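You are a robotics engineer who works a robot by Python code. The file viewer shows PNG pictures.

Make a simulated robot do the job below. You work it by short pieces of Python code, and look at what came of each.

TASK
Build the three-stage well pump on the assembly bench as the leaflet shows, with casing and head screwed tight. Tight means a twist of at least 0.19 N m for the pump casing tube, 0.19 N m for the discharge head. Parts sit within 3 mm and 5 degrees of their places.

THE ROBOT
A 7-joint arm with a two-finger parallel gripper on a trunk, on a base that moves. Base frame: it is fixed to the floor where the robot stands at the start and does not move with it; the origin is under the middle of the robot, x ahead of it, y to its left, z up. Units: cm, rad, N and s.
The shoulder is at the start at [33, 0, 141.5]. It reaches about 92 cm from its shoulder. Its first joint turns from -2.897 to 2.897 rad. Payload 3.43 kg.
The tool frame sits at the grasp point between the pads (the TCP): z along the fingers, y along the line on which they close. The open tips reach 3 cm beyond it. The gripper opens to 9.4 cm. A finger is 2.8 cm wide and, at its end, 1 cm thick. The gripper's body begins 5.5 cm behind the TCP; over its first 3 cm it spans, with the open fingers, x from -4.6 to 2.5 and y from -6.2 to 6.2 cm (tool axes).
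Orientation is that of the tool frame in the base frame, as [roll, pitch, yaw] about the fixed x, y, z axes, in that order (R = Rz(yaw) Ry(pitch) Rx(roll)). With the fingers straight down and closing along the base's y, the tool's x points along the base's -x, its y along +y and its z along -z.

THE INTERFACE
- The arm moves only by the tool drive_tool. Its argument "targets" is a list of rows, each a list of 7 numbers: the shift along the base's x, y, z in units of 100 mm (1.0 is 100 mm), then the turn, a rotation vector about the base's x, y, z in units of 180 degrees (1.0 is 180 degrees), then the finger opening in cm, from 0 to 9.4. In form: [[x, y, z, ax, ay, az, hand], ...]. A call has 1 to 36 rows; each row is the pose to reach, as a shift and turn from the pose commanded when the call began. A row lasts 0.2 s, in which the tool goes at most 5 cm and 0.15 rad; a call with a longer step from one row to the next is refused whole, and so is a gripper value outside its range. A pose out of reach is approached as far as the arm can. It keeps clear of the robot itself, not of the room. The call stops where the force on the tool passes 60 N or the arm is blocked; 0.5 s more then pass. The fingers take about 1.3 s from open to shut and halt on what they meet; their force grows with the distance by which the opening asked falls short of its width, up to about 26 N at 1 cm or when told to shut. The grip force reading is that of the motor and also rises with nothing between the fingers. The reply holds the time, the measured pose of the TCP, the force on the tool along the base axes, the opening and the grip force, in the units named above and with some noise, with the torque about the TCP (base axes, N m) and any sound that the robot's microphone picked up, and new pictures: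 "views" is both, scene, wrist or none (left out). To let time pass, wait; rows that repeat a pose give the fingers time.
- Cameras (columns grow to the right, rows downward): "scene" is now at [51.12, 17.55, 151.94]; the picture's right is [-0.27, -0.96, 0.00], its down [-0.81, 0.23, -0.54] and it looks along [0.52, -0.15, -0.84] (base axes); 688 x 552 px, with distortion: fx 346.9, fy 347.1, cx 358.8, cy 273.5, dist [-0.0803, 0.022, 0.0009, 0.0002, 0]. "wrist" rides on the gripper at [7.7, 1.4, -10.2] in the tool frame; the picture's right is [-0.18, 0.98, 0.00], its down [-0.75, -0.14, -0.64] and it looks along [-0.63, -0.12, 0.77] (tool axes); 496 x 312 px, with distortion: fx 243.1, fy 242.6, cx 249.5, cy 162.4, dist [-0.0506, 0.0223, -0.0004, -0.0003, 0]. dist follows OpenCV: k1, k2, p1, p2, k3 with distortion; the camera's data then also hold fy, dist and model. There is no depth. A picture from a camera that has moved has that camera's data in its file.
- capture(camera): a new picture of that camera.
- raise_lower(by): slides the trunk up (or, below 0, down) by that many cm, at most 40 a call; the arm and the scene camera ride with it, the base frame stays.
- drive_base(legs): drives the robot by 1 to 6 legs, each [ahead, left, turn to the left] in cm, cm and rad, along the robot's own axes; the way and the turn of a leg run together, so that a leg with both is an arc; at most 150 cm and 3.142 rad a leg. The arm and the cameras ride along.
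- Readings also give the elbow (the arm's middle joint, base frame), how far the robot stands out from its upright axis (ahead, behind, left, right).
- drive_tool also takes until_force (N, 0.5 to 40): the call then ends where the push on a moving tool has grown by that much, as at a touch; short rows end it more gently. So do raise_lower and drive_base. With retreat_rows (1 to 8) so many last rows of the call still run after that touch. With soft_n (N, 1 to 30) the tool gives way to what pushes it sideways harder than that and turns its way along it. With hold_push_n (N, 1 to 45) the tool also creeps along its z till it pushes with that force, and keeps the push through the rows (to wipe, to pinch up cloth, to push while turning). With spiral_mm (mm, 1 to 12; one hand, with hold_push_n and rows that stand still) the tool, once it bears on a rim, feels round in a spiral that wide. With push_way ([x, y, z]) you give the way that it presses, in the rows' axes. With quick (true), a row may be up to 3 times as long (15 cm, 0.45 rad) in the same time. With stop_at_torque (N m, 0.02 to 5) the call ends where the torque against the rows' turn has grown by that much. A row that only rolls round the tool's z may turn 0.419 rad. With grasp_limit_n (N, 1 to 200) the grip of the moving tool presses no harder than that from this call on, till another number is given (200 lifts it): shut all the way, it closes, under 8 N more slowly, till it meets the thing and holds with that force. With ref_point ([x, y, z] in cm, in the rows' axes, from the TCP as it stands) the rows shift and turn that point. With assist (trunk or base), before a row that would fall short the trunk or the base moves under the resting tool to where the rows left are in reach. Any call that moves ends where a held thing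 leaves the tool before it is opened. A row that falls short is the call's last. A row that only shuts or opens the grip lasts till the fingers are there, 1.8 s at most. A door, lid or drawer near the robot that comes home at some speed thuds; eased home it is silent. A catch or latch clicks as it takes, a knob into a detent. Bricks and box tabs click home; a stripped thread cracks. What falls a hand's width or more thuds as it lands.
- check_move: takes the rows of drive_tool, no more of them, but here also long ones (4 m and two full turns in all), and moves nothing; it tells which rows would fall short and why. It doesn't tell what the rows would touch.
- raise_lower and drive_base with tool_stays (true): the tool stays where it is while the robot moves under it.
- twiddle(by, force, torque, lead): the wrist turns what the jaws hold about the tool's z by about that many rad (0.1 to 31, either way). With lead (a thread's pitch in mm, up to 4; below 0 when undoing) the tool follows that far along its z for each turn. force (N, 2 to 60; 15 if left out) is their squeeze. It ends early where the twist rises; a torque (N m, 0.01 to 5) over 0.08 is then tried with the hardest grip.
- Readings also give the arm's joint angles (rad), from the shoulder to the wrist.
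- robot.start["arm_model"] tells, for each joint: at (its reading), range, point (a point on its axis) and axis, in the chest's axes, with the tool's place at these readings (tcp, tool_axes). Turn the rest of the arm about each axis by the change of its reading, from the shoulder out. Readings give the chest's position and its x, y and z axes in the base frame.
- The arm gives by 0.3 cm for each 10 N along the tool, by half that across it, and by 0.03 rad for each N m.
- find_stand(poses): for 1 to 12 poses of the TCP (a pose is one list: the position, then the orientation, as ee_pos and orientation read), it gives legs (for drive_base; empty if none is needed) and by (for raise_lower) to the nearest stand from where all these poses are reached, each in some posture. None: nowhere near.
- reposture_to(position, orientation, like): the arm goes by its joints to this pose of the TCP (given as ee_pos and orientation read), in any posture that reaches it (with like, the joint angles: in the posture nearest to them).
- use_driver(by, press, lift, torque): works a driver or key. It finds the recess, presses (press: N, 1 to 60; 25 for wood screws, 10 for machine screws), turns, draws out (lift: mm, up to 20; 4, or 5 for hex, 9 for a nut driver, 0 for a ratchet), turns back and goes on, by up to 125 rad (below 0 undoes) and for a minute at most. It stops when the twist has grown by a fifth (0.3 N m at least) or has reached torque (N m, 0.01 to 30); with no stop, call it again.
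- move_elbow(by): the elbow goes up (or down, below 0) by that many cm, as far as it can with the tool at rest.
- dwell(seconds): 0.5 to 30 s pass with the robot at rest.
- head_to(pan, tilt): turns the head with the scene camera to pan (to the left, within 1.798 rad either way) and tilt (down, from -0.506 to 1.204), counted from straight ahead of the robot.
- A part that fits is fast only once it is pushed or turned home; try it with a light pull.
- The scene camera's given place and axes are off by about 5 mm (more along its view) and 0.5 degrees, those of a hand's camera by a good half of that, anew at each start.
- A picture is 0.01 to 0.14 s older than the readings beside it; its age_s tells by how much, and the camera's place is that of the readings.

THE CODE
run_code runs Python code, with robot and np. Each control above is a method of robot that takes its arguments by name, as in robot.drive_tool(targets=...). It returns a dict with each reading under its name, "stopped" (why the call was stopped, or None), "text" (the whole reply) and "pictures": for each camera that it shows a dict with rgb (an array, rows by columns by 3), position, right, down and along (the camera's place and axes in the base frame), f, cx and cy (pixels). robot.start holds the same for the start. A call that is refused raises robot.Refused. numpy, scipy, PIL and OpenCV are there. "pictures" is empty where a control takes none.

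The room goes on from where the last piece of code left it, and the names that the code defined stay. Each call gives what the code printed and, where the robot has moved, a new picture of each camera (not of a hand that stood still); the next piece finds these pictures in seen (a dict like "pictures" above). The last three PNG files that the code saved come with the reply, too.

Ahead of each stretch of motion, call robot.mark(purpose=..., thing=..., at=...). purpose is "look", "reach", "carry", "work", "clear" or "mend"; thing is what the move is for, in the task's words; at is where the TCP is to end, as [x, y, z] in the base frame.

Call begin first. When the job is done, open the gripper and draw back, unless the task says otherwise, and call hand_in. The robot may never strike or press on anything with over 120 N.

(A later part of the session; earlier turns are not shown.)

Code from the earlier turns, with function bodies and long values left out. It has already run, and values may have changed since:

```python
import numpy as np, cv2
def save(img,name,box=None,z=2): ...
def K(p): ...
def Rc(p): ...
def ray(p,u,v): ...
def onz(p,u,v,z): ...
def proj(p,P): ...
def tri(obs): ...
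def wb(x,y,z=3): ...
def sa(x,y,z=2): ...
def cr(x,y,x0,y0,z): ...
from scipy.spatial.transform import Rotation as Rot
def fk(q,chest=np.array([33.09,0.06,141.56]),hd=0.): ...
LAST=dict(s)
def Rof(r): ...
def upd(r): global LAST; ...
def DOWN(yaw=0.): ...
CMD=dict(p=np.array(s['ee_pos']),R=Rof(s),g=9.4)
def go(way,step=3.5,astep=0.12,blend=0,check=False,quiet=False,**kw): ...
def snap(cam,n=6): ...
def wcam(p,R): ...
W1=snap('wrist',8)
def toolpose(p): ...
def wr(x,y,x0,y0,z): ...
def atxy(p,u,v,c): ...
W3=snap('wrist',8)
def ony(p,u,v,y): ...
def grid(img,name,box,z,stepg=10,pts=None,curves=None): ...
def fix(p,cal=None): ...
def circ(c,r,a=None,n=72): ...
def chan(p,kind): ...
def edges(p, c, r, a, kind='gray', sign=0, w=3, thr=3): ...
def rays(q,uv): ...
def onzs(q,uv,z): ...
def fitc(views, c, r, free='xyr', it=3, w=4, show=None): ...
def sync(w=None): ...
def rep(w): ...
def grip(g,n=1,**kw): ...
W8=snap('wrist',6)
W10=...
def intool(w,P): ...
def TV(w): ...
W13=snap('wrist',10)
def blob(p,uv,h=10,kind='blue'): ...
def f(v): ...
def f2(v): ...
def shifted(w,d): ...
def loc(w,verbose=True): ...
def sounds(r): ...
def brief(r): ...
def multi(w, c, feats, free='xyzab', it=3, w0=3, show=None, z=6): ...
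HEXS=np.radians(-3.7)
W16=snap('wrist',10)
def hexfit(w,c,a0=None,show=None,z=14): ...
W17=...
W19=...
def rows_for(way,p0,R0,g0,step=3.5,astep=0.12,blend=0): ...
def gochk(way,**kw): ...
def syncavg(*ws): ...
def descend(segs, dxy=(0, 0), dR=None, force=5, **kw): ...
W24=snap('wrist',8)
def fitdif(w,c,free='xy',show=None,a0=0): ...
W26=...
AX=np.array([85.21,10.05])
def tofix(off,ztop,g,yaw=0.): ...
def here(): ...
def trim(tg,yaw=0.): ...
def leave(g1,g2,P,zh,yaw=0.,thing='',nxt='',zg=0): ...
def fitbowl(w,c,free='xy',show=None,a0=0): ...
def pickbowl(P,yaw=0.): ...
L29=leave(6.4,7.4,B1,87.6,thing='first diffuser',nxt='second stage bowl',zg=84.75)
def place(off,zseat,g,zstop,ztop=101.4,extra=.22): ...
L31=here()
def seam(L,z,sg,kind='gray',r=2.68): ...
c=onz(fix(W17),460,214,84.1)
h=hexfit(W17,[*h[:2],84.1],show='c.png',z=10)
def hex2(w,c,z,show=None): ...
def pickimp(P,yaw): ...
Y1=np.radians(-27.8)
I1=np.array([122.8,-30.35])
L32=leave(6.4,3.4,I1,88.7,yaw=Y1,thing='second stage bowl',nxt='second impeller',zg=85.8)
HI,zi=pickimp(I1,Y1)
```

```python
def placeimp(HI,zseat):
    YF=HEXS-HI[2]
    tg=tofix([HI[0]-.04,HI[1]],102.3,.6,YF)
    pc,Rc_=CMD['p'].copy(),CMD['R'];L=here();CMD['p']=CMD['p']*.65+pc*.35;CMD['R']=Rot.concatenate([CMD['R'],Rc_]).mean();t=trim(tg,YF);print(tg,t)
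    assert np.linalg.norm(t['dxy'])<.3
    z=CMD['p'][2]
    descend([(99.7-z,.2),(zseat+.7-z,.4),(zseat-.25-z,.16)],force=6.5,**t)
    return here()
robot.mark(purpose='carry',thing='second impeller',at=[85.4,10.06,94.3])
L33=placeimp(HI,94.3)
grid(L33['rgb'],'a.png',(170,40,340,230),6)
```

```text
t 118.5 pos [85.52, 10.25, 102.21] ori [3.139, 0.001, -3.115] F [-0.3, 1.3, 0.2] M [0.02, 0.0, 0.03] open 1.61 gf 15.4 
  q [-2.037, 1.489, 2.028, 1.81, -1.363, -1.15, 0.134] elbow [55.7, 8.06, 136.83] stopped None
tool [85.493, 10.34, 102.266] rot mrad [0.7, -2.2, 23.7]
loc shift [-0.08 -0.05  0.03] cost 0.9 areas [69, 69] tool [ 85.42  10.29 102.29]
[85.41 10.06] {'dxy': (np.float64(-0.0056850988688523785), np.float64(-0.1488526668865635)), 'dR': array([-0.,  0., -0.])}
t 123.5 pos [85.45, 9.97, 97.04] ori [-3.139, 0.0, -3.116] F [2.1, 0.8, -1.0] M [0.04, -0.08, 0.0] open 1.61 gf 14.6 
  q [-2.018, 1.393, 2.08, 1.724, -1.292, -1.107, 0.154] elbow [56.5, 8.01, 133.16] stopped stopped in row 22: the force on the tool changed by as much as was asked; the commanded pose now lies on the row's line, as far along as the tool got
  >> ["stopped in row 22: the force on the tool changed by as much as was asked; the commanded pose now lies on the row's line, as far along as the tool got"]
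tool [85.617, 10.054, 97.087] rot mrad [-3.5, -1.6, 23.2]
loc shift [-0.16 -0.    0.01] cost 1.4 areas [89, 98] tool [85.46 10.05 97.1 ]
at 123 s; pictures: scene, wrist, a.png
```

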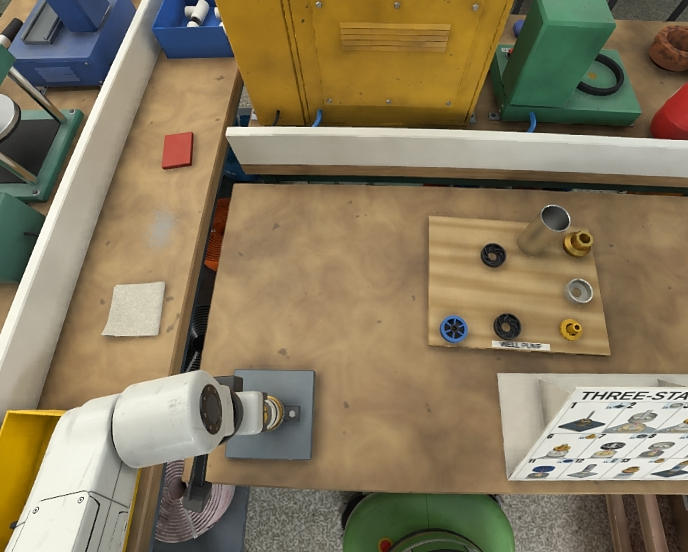

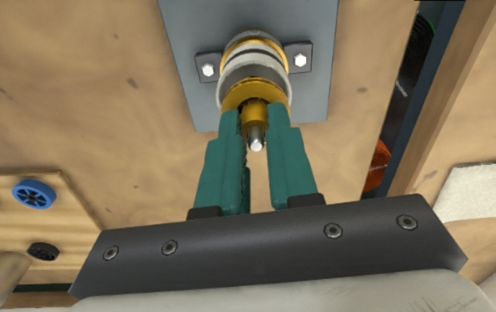

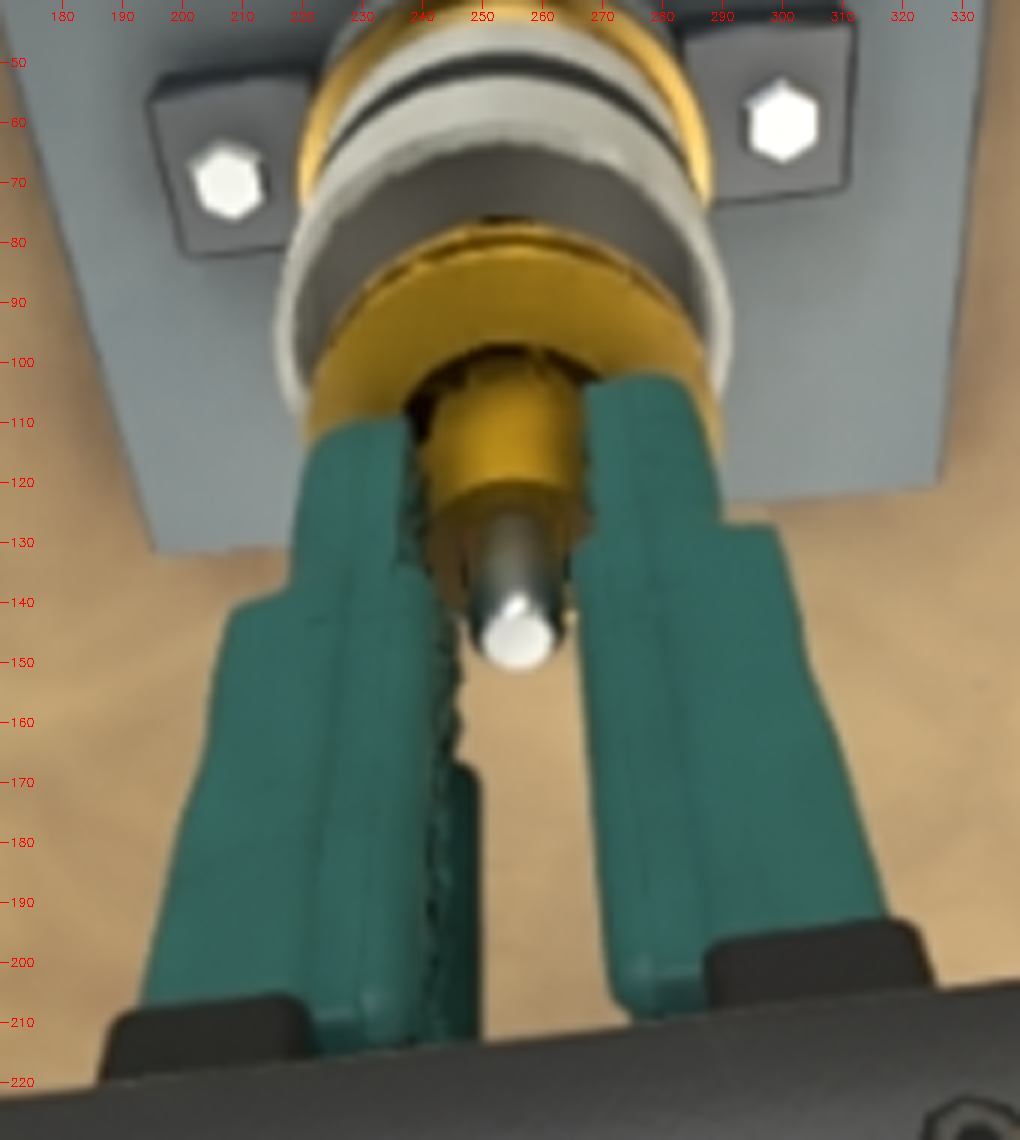

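```python
z=CMD['p'][2]
descend([(95-z,.35),(94.05-z,.16)],(0.07,0.02),force=6)
L34=here()
grid(L34['rgb'],'a.png',(170,40,340,230),6)
```

```text
t 124.9 pos [85.47, 10.03, 96.66] ori [3.14, 0.006, -3.115] F [3.3, 2.2, 0.6] M [0.04, -0.03, 0.02] open 1.61 gf 14.6 
  q [-2.021, 1.384, 2.082, 1.723, -1.279, -1.101, 0.152] elbow [56.08, 7.79, 133.17] stopped stopped in row 4: the force on the tool changed by as much as was asked; the commanded pose now lies on the row's line, as far along as the tool got
  >> ["stopped in row 4: the force on the tool changed by as much as was asked; the commanded pose now lies on the row's line, as far along as the tool got"]
tool [85.453, 10.124, 96.753] rot mrad [0.3, -8.1, 23.3]
loc shift [-0.02 -0.08  0.03] cost 0.4 areas [92, 101] tool [85.43 10.04 96.79]
at 125 s; pictures: scene, wrist, a.png
```

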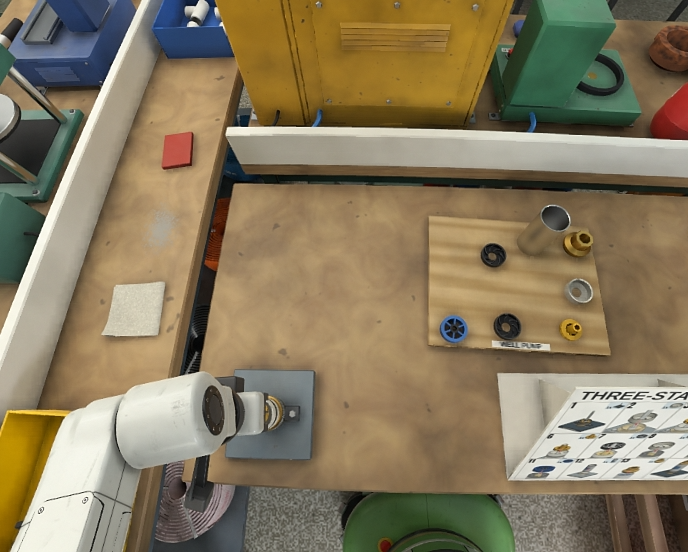

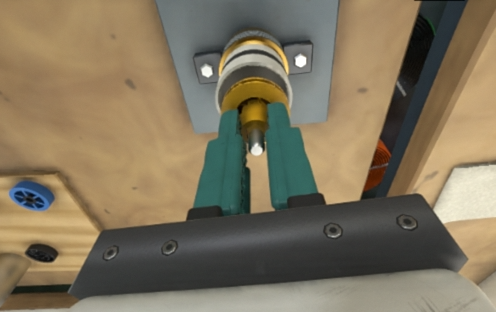

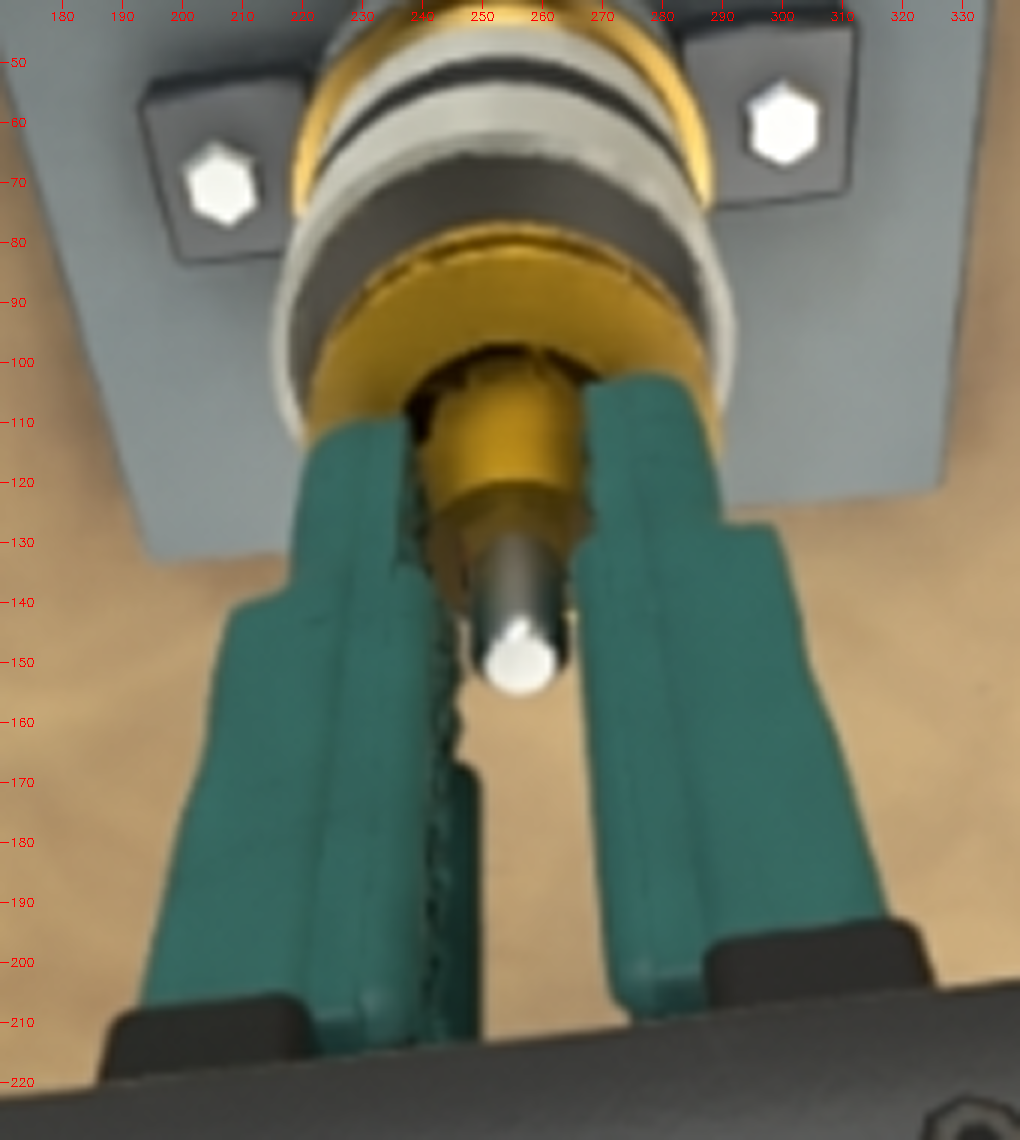

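```python
z=CMD['p'][2]
descend([(-.1,.05),(95-z,.3),(94.05-z,.16)],(0.14,0.07),force=8)
L34=here()
grid(L34['rgb'],'a.png',(170,40,340,230),6)
```

```text
t 128.0 pos [85.51, 9.98, 94.21] ori [3.141, 0.001, -3.116] F [-0.1, -1.2, 4.3] M [0.0, 0.07, 0.02] open 1.61 gf 15.6 
  q [-2.007, 1.337, 2.105, 1.667, -1.251, -1.08, 0.169] elbow [56.76, 7.4, 131.18] stopped None
tool [85.552, 10.136, 94.198] rot mrad [-1.1, -2.1, 22.9]
loc shift [-0.08 -0.09  0.02] cost 0.8 areas [108, 117] tool [85.47 10.05 94.22]
at 128 s; pictures: scene, wrist, a.png
```

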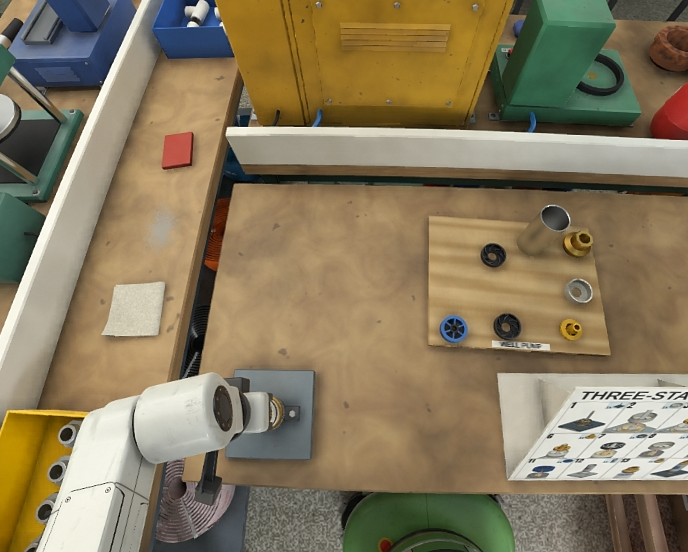

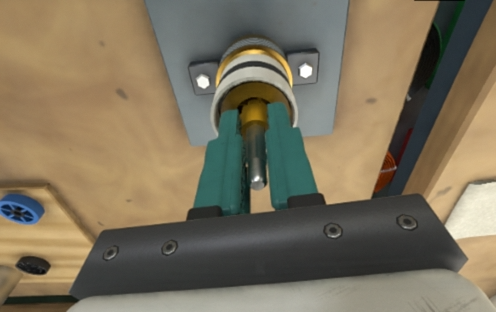

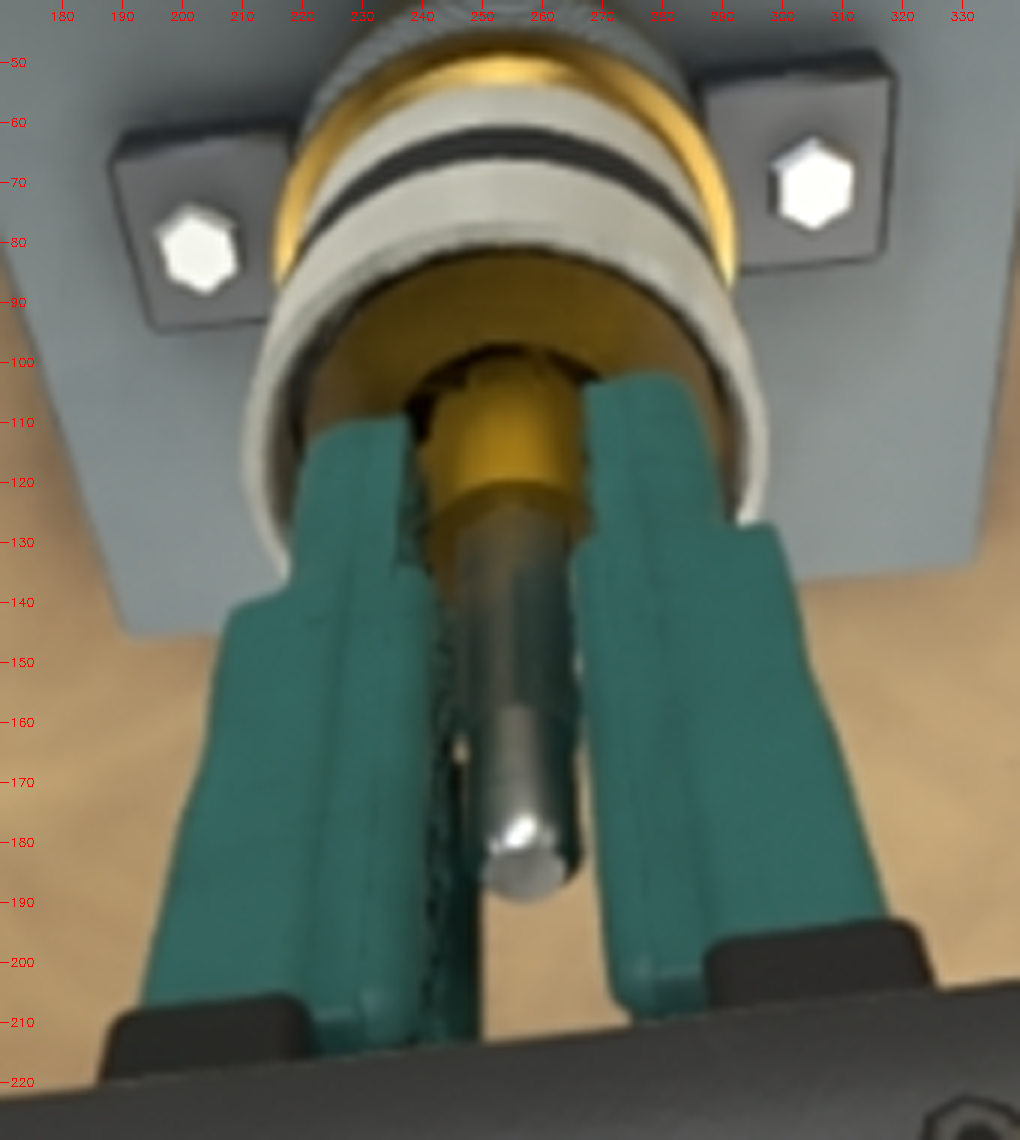

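```python
print('tube',fitc([(W3,[(-180,180)],'blue',1),(W1,[(-180,180)],'blue',1)],[118.3,-47.5,93.2],2.9,'xyzr',w=4,it=5,show='a.png'))
q=fix(W3)
print('d1',fitc([(W3,[(-130,30)],'gray',1),(W17,[(-40,90)],'gray',1),(W24,[(-70,70)],'gray',1)],onz(q,*wb(1076,655),82.85),2.66,'xy',w=5,it=4))
print('d3',fitc([(W8,[(-200,-40)],'gray',1),(W10,[(-200,-40)],'gray',1),(W26,[(-60,60)],'gray',1)],[99.5,-37.3,82.85],2.66,'xy',w=5,it=4))
print('b3',fitc([(W17,[(-180,180)],'blue',-1),(W19,[(-180,180)],'blue',-1)],onz(fix(W17),146,131,83.1),2.73,'xy',w=6,it=4))
print('blue',fitc([(W8,[(-120,60)],'rb',1),(W10,[(-120,60)],'rb',1),(W16,[(-140,10)],'rb',1),(W13,[(-140,10)],'rb',1)],[99.66,-26.4,82.9],2.68,'xyzr',w=5,it=4,show='b.png'))
print('head',tri([(q,*wb(1421,531)),(fix(W1),495-cr(1238,188,60,130,6)[0],311-cr(1238,188,60,130,6)[1])]))
grid(W24['rgb'],'c.png',(45,185,135,265),10)
```

```text
tube (array([118.57, -47.02,  92.85,   2.53]), 0.04, [73, 90])
d1 (array([115.42, -37.54,  82.85,   2.66]), 0.044, [40, 30, 14])
d3 (array([ 99.41, -37.74,  82.85,   2.66]), 0.023, [36, 36, 22])
b3 (array([106.21, -54.9 ,  83.1 ,   2.73]), 0.033, [88, 90])
blue (array([ 99.6 , -26.55,  82.97,   2.67]), 0.032, [40, 41, 38, 22])
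head (array([117.11, -57.34,  85.57]), [0.09, 0.09])
at 128 s; pictures: a.png, c.png
```

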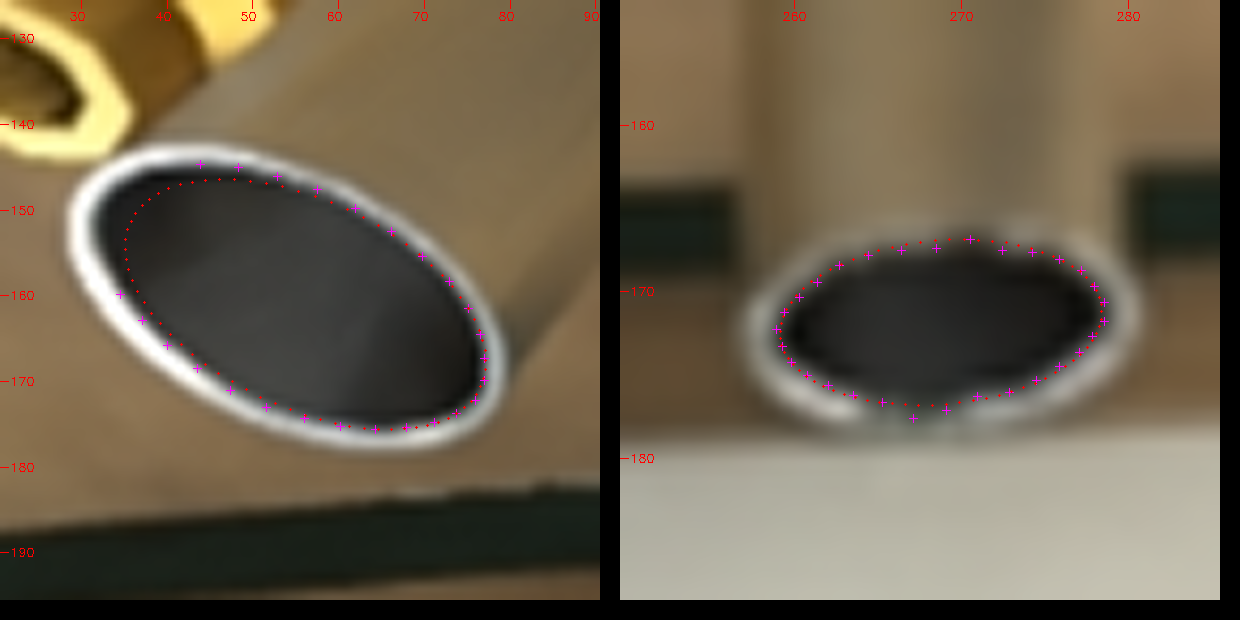

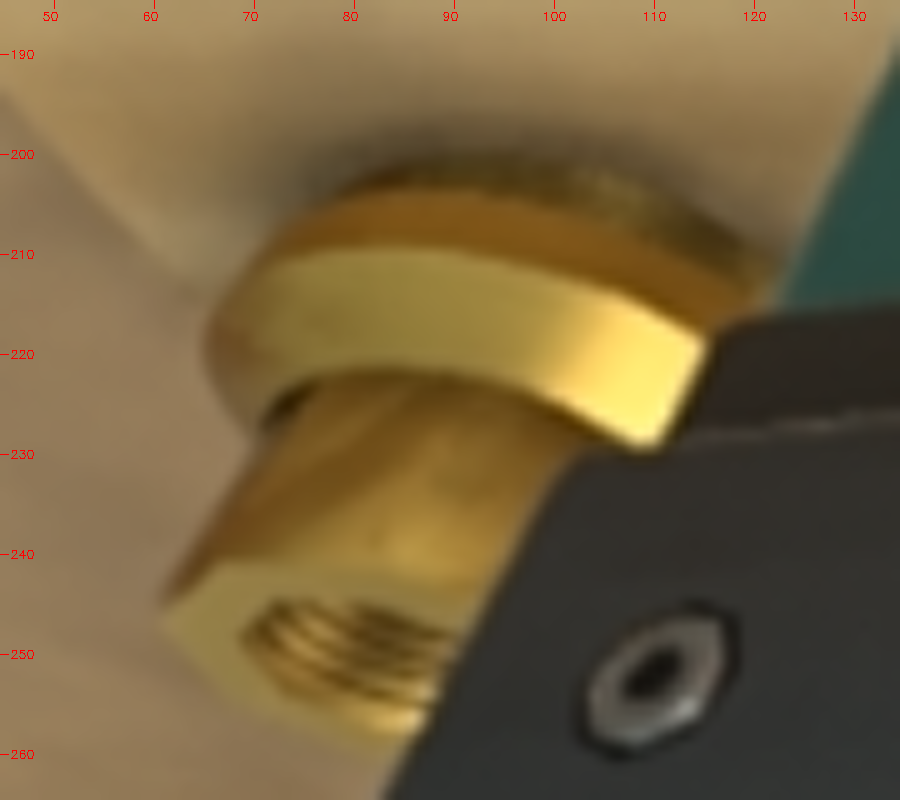

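```python
def pickdif(P,yaw=0.):
    a0=np.degrees(yaw)
    w=snap('wrist',8);rep(w);o=fitdif(w,[*P[:2],82.85],a0=a0);o=fitdif(w,o[0],a0=a0,show='c.png');assert o[2]<.04 and min(o[3])>14 and np.linalg.norm(np.array(o[0][:2])-P[:2])<.7
    p,R=toolpose(w);CMD['p']=(CMD['p']+p+np.array(LAST['ee_pos']))/3;CMD['R']=Rot.concatenate([CMD['R'],R,Rof(LAST)]).mean()
    descend([(84.6-CMD['p'][2],.5)],force=3,**trim(np.array(o[0][:2]),yaw));assert not LAST['stopped']
    w=snap('wrist',8);rep(w);o=fitdif(w,o[0],a0=a0);e=intool(w,o[0]);print(e);assert np.linalg.norm(e[:2])<.4 and o[2]<.05 and min(o[3])>14
    z=CMD['p'][2];grip(4.2,grasp_limit_n=18)
    w2=snap('wrist',8);syncavg(w2);z=(z+2*CMD['p'][2])/3
    return np.array(fitdif(TV(w2),[-e[0],0,82.85-z],show='b.png')[0]),w2
Y=np.radians(-40);D3=np.array([99.45,-37.72])
L35=leave(2.8,7.4,D3,87.5,yaw=Y,thing='second impeller',nxt='second diffuser',zg=84.6)
grid(L35['rgb'],'a.png',(190,50,320,200),6,curves=[proj(fix(L35),circ([*AX,92.55],.82))])
HD,W36=pickdif(D3,Y);print(HD)
```

```text
t 129.9 pos [85.52, 10.08, 94.29] ori [3.141, 0.001, -3.116] F [-0.4, -0.3, 0.1] M [-0.03, -0.01, -0.02] open 2.81 gf 0.0 
  q [-2.009, 1.342, 2.101, 1.672, -1.255, -1.084, 0.168] elbow [56.76, 7.47, 131.13] stopped None
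  >> ['mean force: [-0.08, -0.22, 0.3]']
loc shift [-0.05 -0.02 -0.01] cost 0.3 areas [105, 117] tool [85.47 10.08 94.51]
t 135.6 pos [99.59, -37.61, 87.31] ori [3.141, -0.007, 2.442] F [0.7, -0.8, 0.9] M [0.0, -0.02, 0.03] open 7.41 gf 0.0 
  q [-0.841, 0.916, 2.021, 1.761, -0.822, -1.351, -0.466] elbow [90.81, -7.54, 118.02] stopped None
tool [99.512, -37.661, 87.25] rot mrad [3.0, 2.8, -701.6]
dif ([99.45, -37.65, 82.85], [0.0, 0.0], 0.007, [20, 24])
dif ([99.45, -37.65, 82.85], [0.0, 0.0], 0.007, [20, 24])
t 137.2 pos [99.36, -37.76, 84.52] ori [-3.135, 0.001, 2.44] F [0.5, 0.3, 0.4] M [0.03, 0.02, 0.0] open 7.41 gf 0.0 
  q [-0.843, 0.878, 2.044, 1.684, -0.798, -1.29, -0.431] elbow [89.91, -7.94, 116.68] stopped None
tool [99.565, -37.55, 84.524] rot mrad [-5.1, -0.6, -701.9]
dif ([99.57, -37.54, 82.85], [0.0, 0.0], 0.016, [20, 22])
[0.01 0.02 1.67]
t 139.0 pos [99.34, -37.73, 84.54] ori [-3.135, 0.001, 2.44] F [-1.0, 0.0, 1.0] M [0.0, -0.03, 0.0] open 5.2 gf 15.4 
  q [-0.843, 0.88, 2.044, 1.684, -0.799, -1.29, -0.429] elbow [89.91, -7.94, 116.68] stopped None
  >> ['mean force: [-0.25, -0.16, 0.27]']
dif ([0.05, 0.01, -1.71], [0.0, 0.0], 0.019, [20, 21])
[ 0.05  0.01 -1.71]
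at 139 s; pictures: scene, wrist, a.png, c.png, b.png
```

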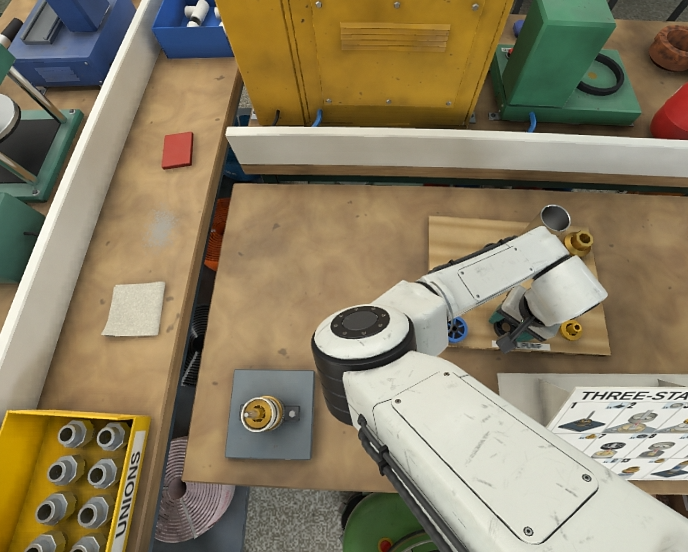

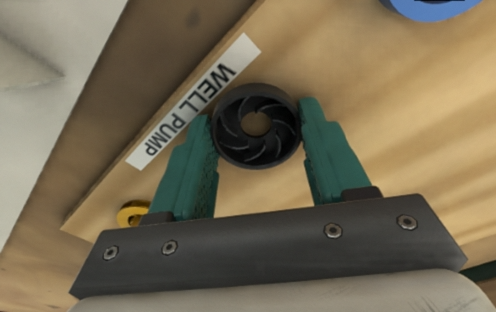

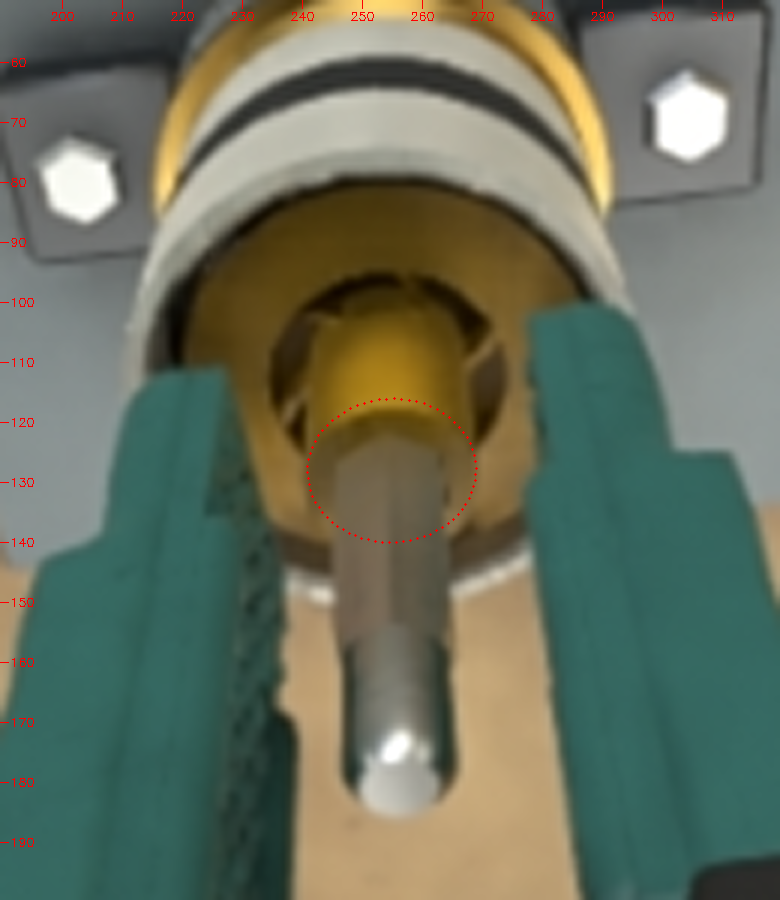

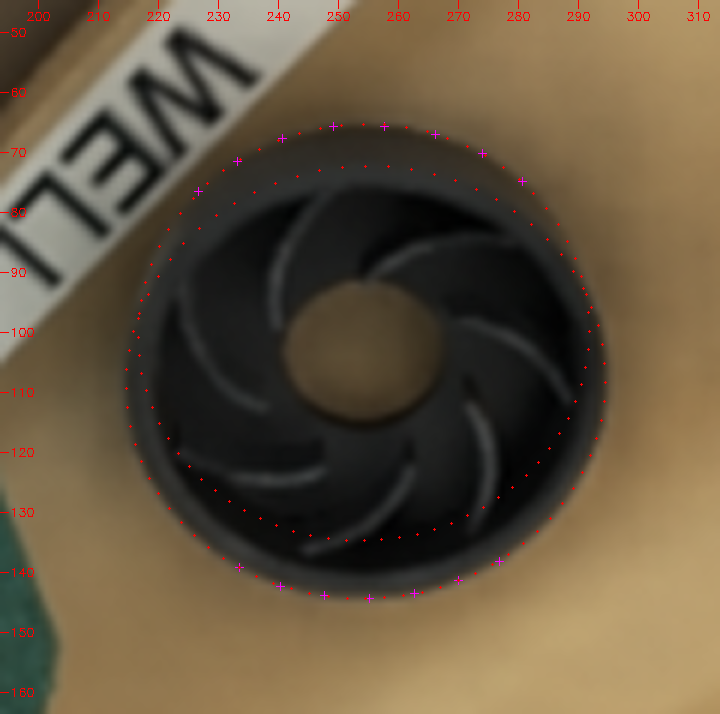

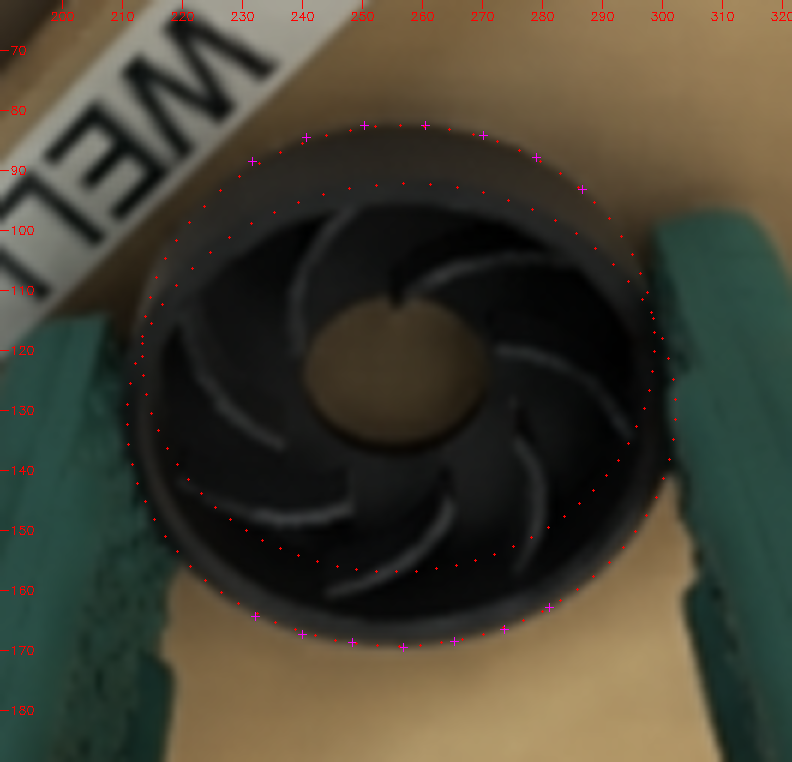

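```python
AX=np.array([85.23,10.05])
robot.mark(purpose='carry',thing='second diffuser',at=[85.18,10.05,94.2])
L37=place([HD[0],-0.01],94.15,4.2,96.5)
print(seam(L37,86.8,-1,'blue'),seam(L37,88.4,1),seam(L37,89.5,-1),seam(L37,91.2,1))
grid(L37['rgb'],'a.png',(170,30,340,220),6)
```

```text
t 143.7 pos [85.25, 10.01, 101.37] ori [3.14, -0.001, -3.136] F [1.0, 0.7, -0.7] M [0.0, 0.02, 0.01] open 5.2 gf 15.9 
  q [-2.051, 1.452, 2.021, 1.806, -1.332, -1.168, 0.161] elbow [55.12, 7.72, 135.73] stopped None
tool [85.163, 10.127, 101.404] rot mrad [0.5, -0.7, 4.1]
loc shift [-0.01 -0.06  0.  ] cost 0.2 areas [69, 73] tool [ 85.15  10.07 101.4 ]
{'dxy': (np.float64(0.014422036549092354), np.float64(-0.003906754905417031)), 'dR': array([-0., -0., -0.])}
t 146.1 pos [85.08, 10.01, 96.42] ori [3.14, -0.001, -3.136] F [-0.3, -0.6, -0.7] M [0.01, 0.0, 0.0] open 5.2 gf 15.5 
  q [-2.026, 1.377, 2.084, 1.717, -1.272, -1.107, 0.178] elbow [56.13, 7.54, 132.68] stopped None
tool [85.285, 10.143, 96.464] rot mrad [-1.2, -0.2, 2.0]
loc shift [-0.14 -0.01  0.02] cost 1.2 areas [90, 100] tool [85.15 10.14 96.49]
{'dxy': (np.float64(0.034119393850431834), np.float64(-0.07747810689407153)), 'dR': array([-0., -0., -0.])}
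t 149.0 pos [85.19, 9.87, 93.97] ori [3.14, 0.0, 3.137] F [0.0, 0.5, 1.8] M [-0.07, -0.03, -0.03] open 5.2 gf 15.7 
  q [-2.016, 1.333, 2.107, 1.67, -1.243, -1.08, 0.199] elbow [56.53, 7.41, 130.95] stopped None
tool [85.292, 10.009, 94.038] rot mrad [-1.6, -0.8, -4.5]
loc shift [-0.13 -0.    0.02] cost 1.3 areas [105, 122] tool [85.16 10.01 94.06]
(np.float64(86.73), 0.007, [24]) (np.float64(88.34), 0.012, [24]) (np.float64(89.43), 0.021, [24]) (np.float64(91.06), 0.023, [24])
at 149 s; pictures: scene, wrist, a.png
```

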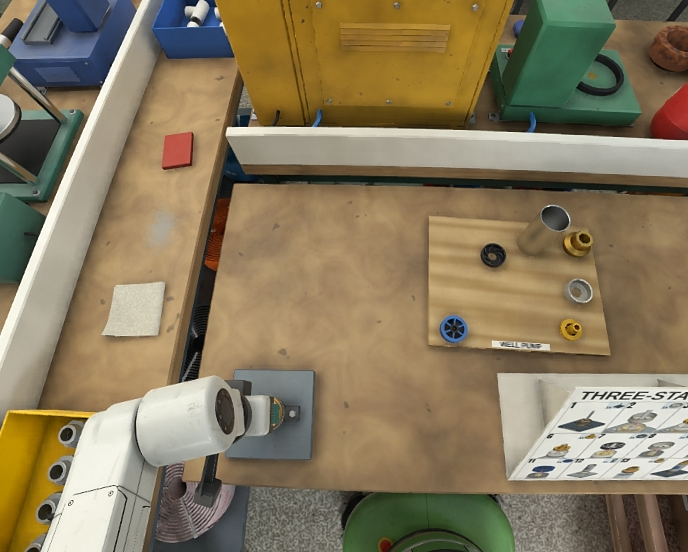

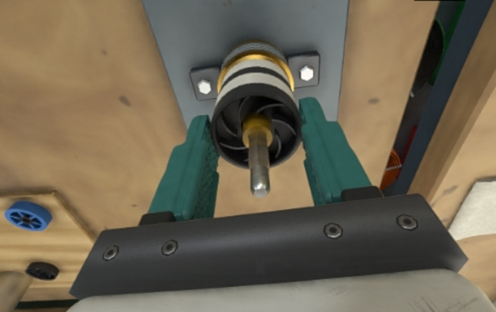

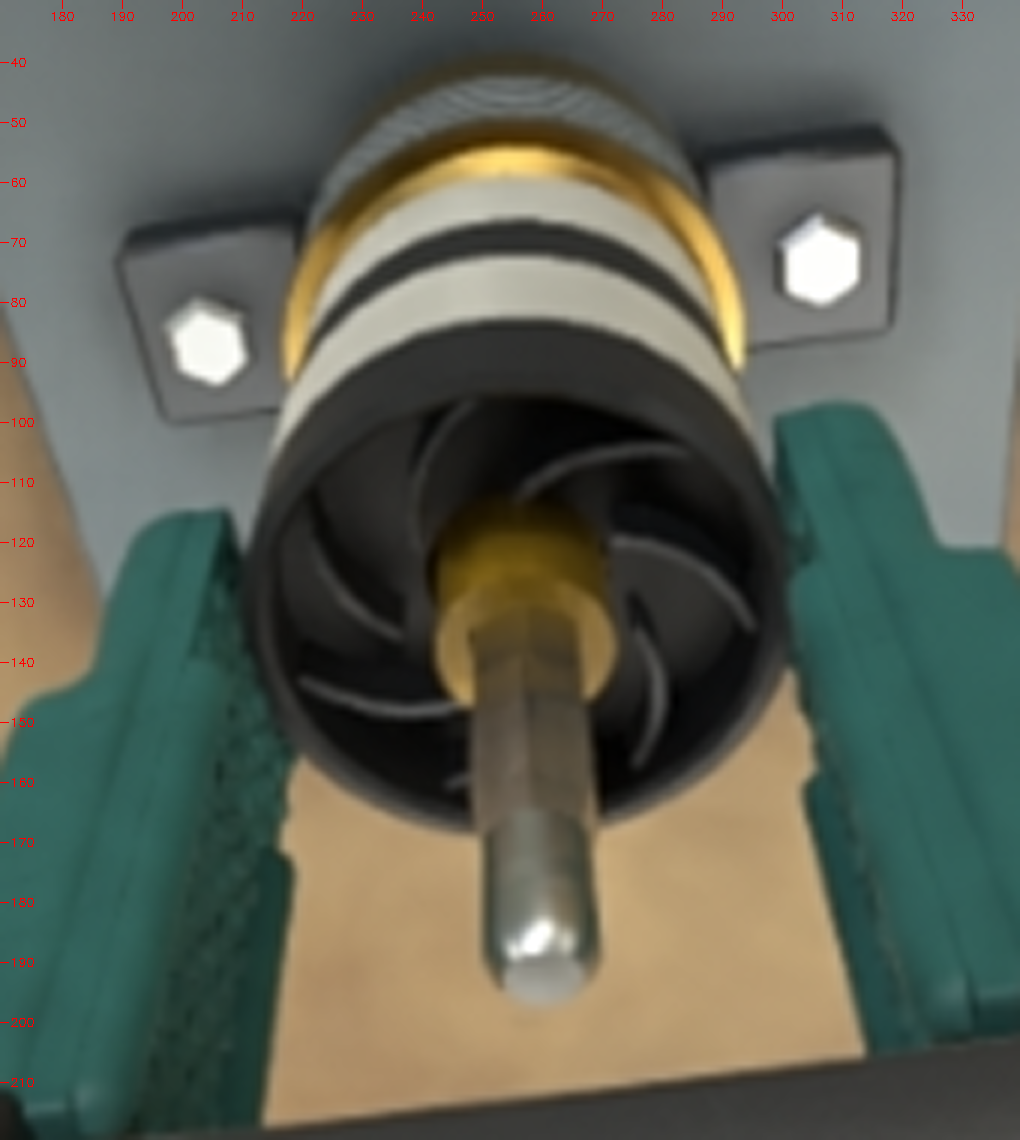

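```python
B3=np.array([106.2,-54.9])
L38=leave(6.4,7.4,B3,87.6,thing='second diffuser',nxt='third stage bowl',zg=84.75)
print(seam(L38,86.8,-1,'blue'),seam(L38,88.4,1),seam(L38,89.5,-1),seam(L38,91.2,1))
grid(L38['rgb'],'a.png',(170,30,340,220),5)
HB=pickbowl(B3);print(HB)
```

```text
t 149.7 pos [85.2, 9.9, 93.93] ori [-3.141, -0.002, 3.137] F [-0.2, 0.1, -0.3] M [-0.02, 0.03, -0.03] open 6.42 gf 0.0 
  q [-2.016, 1.333, 2.107, 1.669, -1.243, -1.082, 0.199] elbow [56.53, 7.41, 130.95] stopped None
  >> ['mean force: [-0.13, 0.02, 0.64]']
loc shift [-0.13 -0.01  0.02] cost 1.1 areas [104, 124] tool [85.17 10.02 94.02]
t 155.8 pos [106.25, -55.13, 87.35] ori [3.139, -0.002, -3.137] F [0.0, 0.3, 0.3] M [0.01, 0.0, 0.0] open 7.41 gf 0.0 
  q [-0.208, 0.782, 1.504, 1.288, -0.792, -1.421, -1.124] elbow [95.82, -24.6, 115.55] stopped None
(np.float64(86.74), 0.007, [24]) (np.float64(88.35), 0.014, [24]) (np.float64(89.43), 0.018, [24]) (np.float64(91.06), 0.024, [24])
tool [106.186, -54.998, 87.529] rot mrad [-0.2, -1.2, 3.2]
bowl (array([106.21, -54.59,  83.1 ,   2.73]), 0.02, [56])
t 157.4 pos [106.24, -54.72, 84.72] ori [3.141, -0.001, 3.138] F [-0.1, -0.3, -0.6] M [0.0, -0.04, 0.0] open 7.41 gf 0.1 
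  q [-0.204, 0.75, 1.506, 1.222, -0.771, -1.363, -1.079] elbow [94.72, -24.74, 114.61] stopped None
tool [106.262, -54.508, 84.71] rot mrad [0.1, 0.0, -5.0]
bowl (array([106.27, -54.62,  83.1 ,   2.73]), 0.007, [56])
[-0.01 -0.11  1.61]
t 158.8 pos [106.22, -54.72, 84.7] ori [3.141, -0.001, 3.138] F [-0.5, 0.2, 0.4] M [0.02, 0.03, -0.01] open 5.24 gf 16.9 
  q [-0.201, 0.752, 1.503, 1.218, -0.771, -1.363, -1.079] elbow [94.86, -24.83, 114.79] stopped None
  >> ['mean force: [-0.29, 0.1, 0.21]']
bowl (array([-0.03, -0.03, -1.66,  2.73]), 0.01, [55])
bowl (array([-0.07, -0.02, -1.61,  2.73]), 0.007, [54])
[-0.05 -0.03 -1.63]
at 159 s; pictures: scene, wrist, a.png, b.png
```

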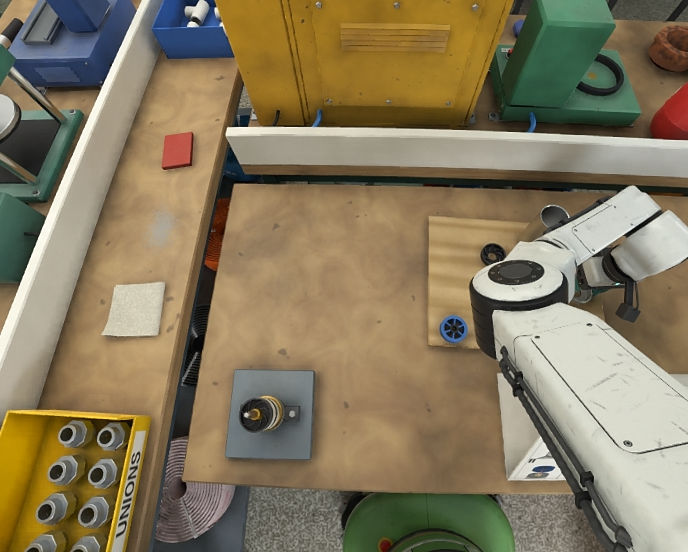

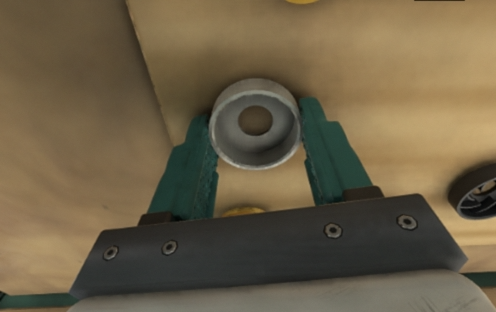

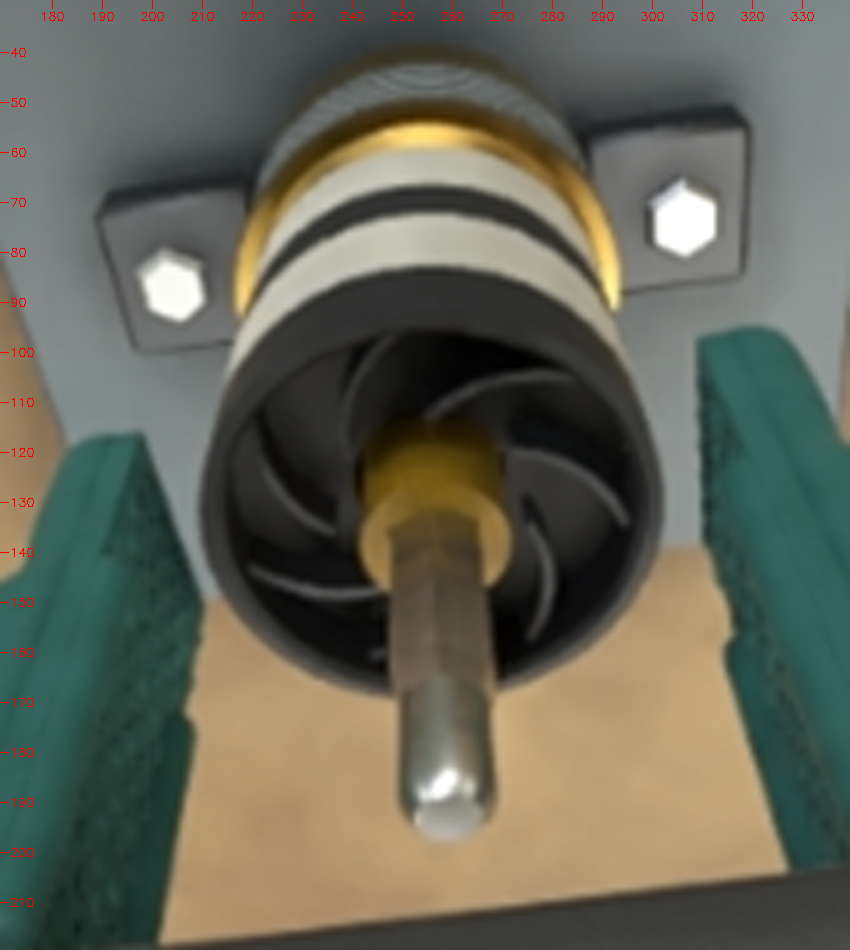

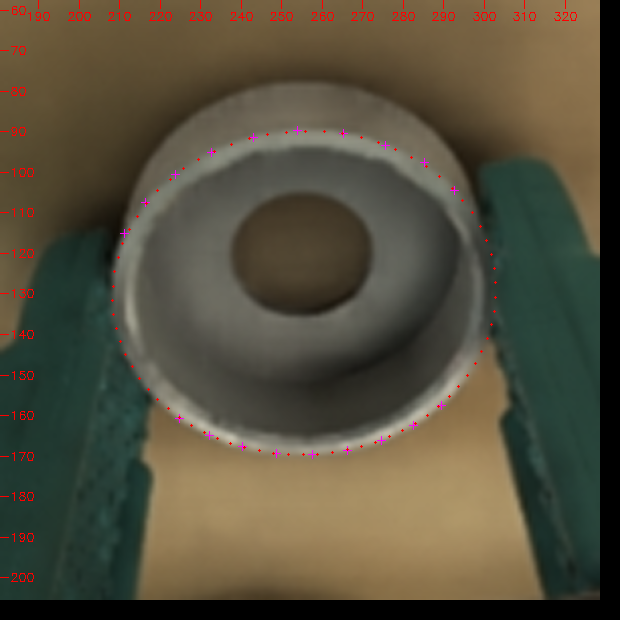

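```python
robot.mark(purpose='carry',thing='third stage bowl',at=[85.28,10.07,95.5])
L39=place(HB,95.45,4.2,96.6,extra=.25)
print(seam(L39,86.8,-1,'blue'),seam(L39,88.4,1),seam(L39,89.5,-1),seam(L39,91.1,1),seam(L39,92.2,-1))
grid(L39['rgb'],'a.png',(170,30,340,220),6)
```

```text
t 164.5 pos [85.24, 10.16, 101.4] ori [3.14, 0.0, -3.137] F [0.3, 0.6, 0.5] M [0.03, 0.02, 0.0] open 5.24 gf 16.9 
  q [-2.066, 1.41, 1.981, 1.799, -1.307, -1.216, 0.178] elbow [54.65, 7.44, 134.34] stopped None
tool [85.456, 10.232, 101.408] rot mrad [0.1, -1.0, 4.1]
loc shift [-0.09 -0.04 -0.01] cost 0.5 areas [71, 75] tool [ 85.37  10.19 101.4 ]
{'dxy': (np.float64(-0.04509034389575106), np.float64(-0.05636937636611883)), 'dR': array([-0.,  0., -0.])}
t 167.0 pos [85.05, 10.13, 96.64] ori [3.14, 0.0, -3.137] F [-0.1, -0.2, -0.2] M [0.0, 0.01, -0.01] open 5.24 gf 17.2 
  q [-2.056, 1.332, 2.033, 1.721, -1.239, -1.166, 0.202] elbow [55.46, 6.85, 131.28] stopped None
tool [85.235, 10.199, 96.602] rot mrad [-1.1, -0.1, 2.7]
loc shift [-0.04 -0.04  0.06] cost 0.5 areas [88, 97] tool [85.2  10.16 96.66]
{'dxy': (np.float64(0.08149287156930995), np.float64(-0.08521746177469858)), 'dR': array([-0.,  0., -0.])}
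t 169.3 pos [85.35, 10.05, 95.54] ori [-3.141, 0.0, 3.139] F [0.1, 0.3, 0.4] M [0.03, -0.02, -0.04] open 5.24 gf 17.0 
  q [-2.049, 1.311, 2.044, 1.698, -1.223, -1.155, 0.215] elbow [55.92, 6.79, 130.28] stopped stopped in row 8: the force on the tool changed by as much as was asked; the commanded pose now lies on the row's line, as far along as the tool got
  >> ["stopped in row 8: the force on the tool changed by as much as was asked; the commanded pose now lies on the row's line, as far along as the tool got"]
tool [85.347, 10.103, 95.559] rot mrad [0.1, -2.5, -6.2]
loc shift [-0.04 -0.04 -0.04] cost 0.5 areas [98, 109] tool [85.31 10.06 95.52]
(np.float64(86.67), 0.014, [20]) (np.float64(88.3), 0.021, [24]) (np.float64(89.36), 0.022, [24]) (np.float64(90.96), 0.025, [24]) (np.float64(92.16), 0.007, [24])
at 169 s; pictures: scene, wrist, a.png
```

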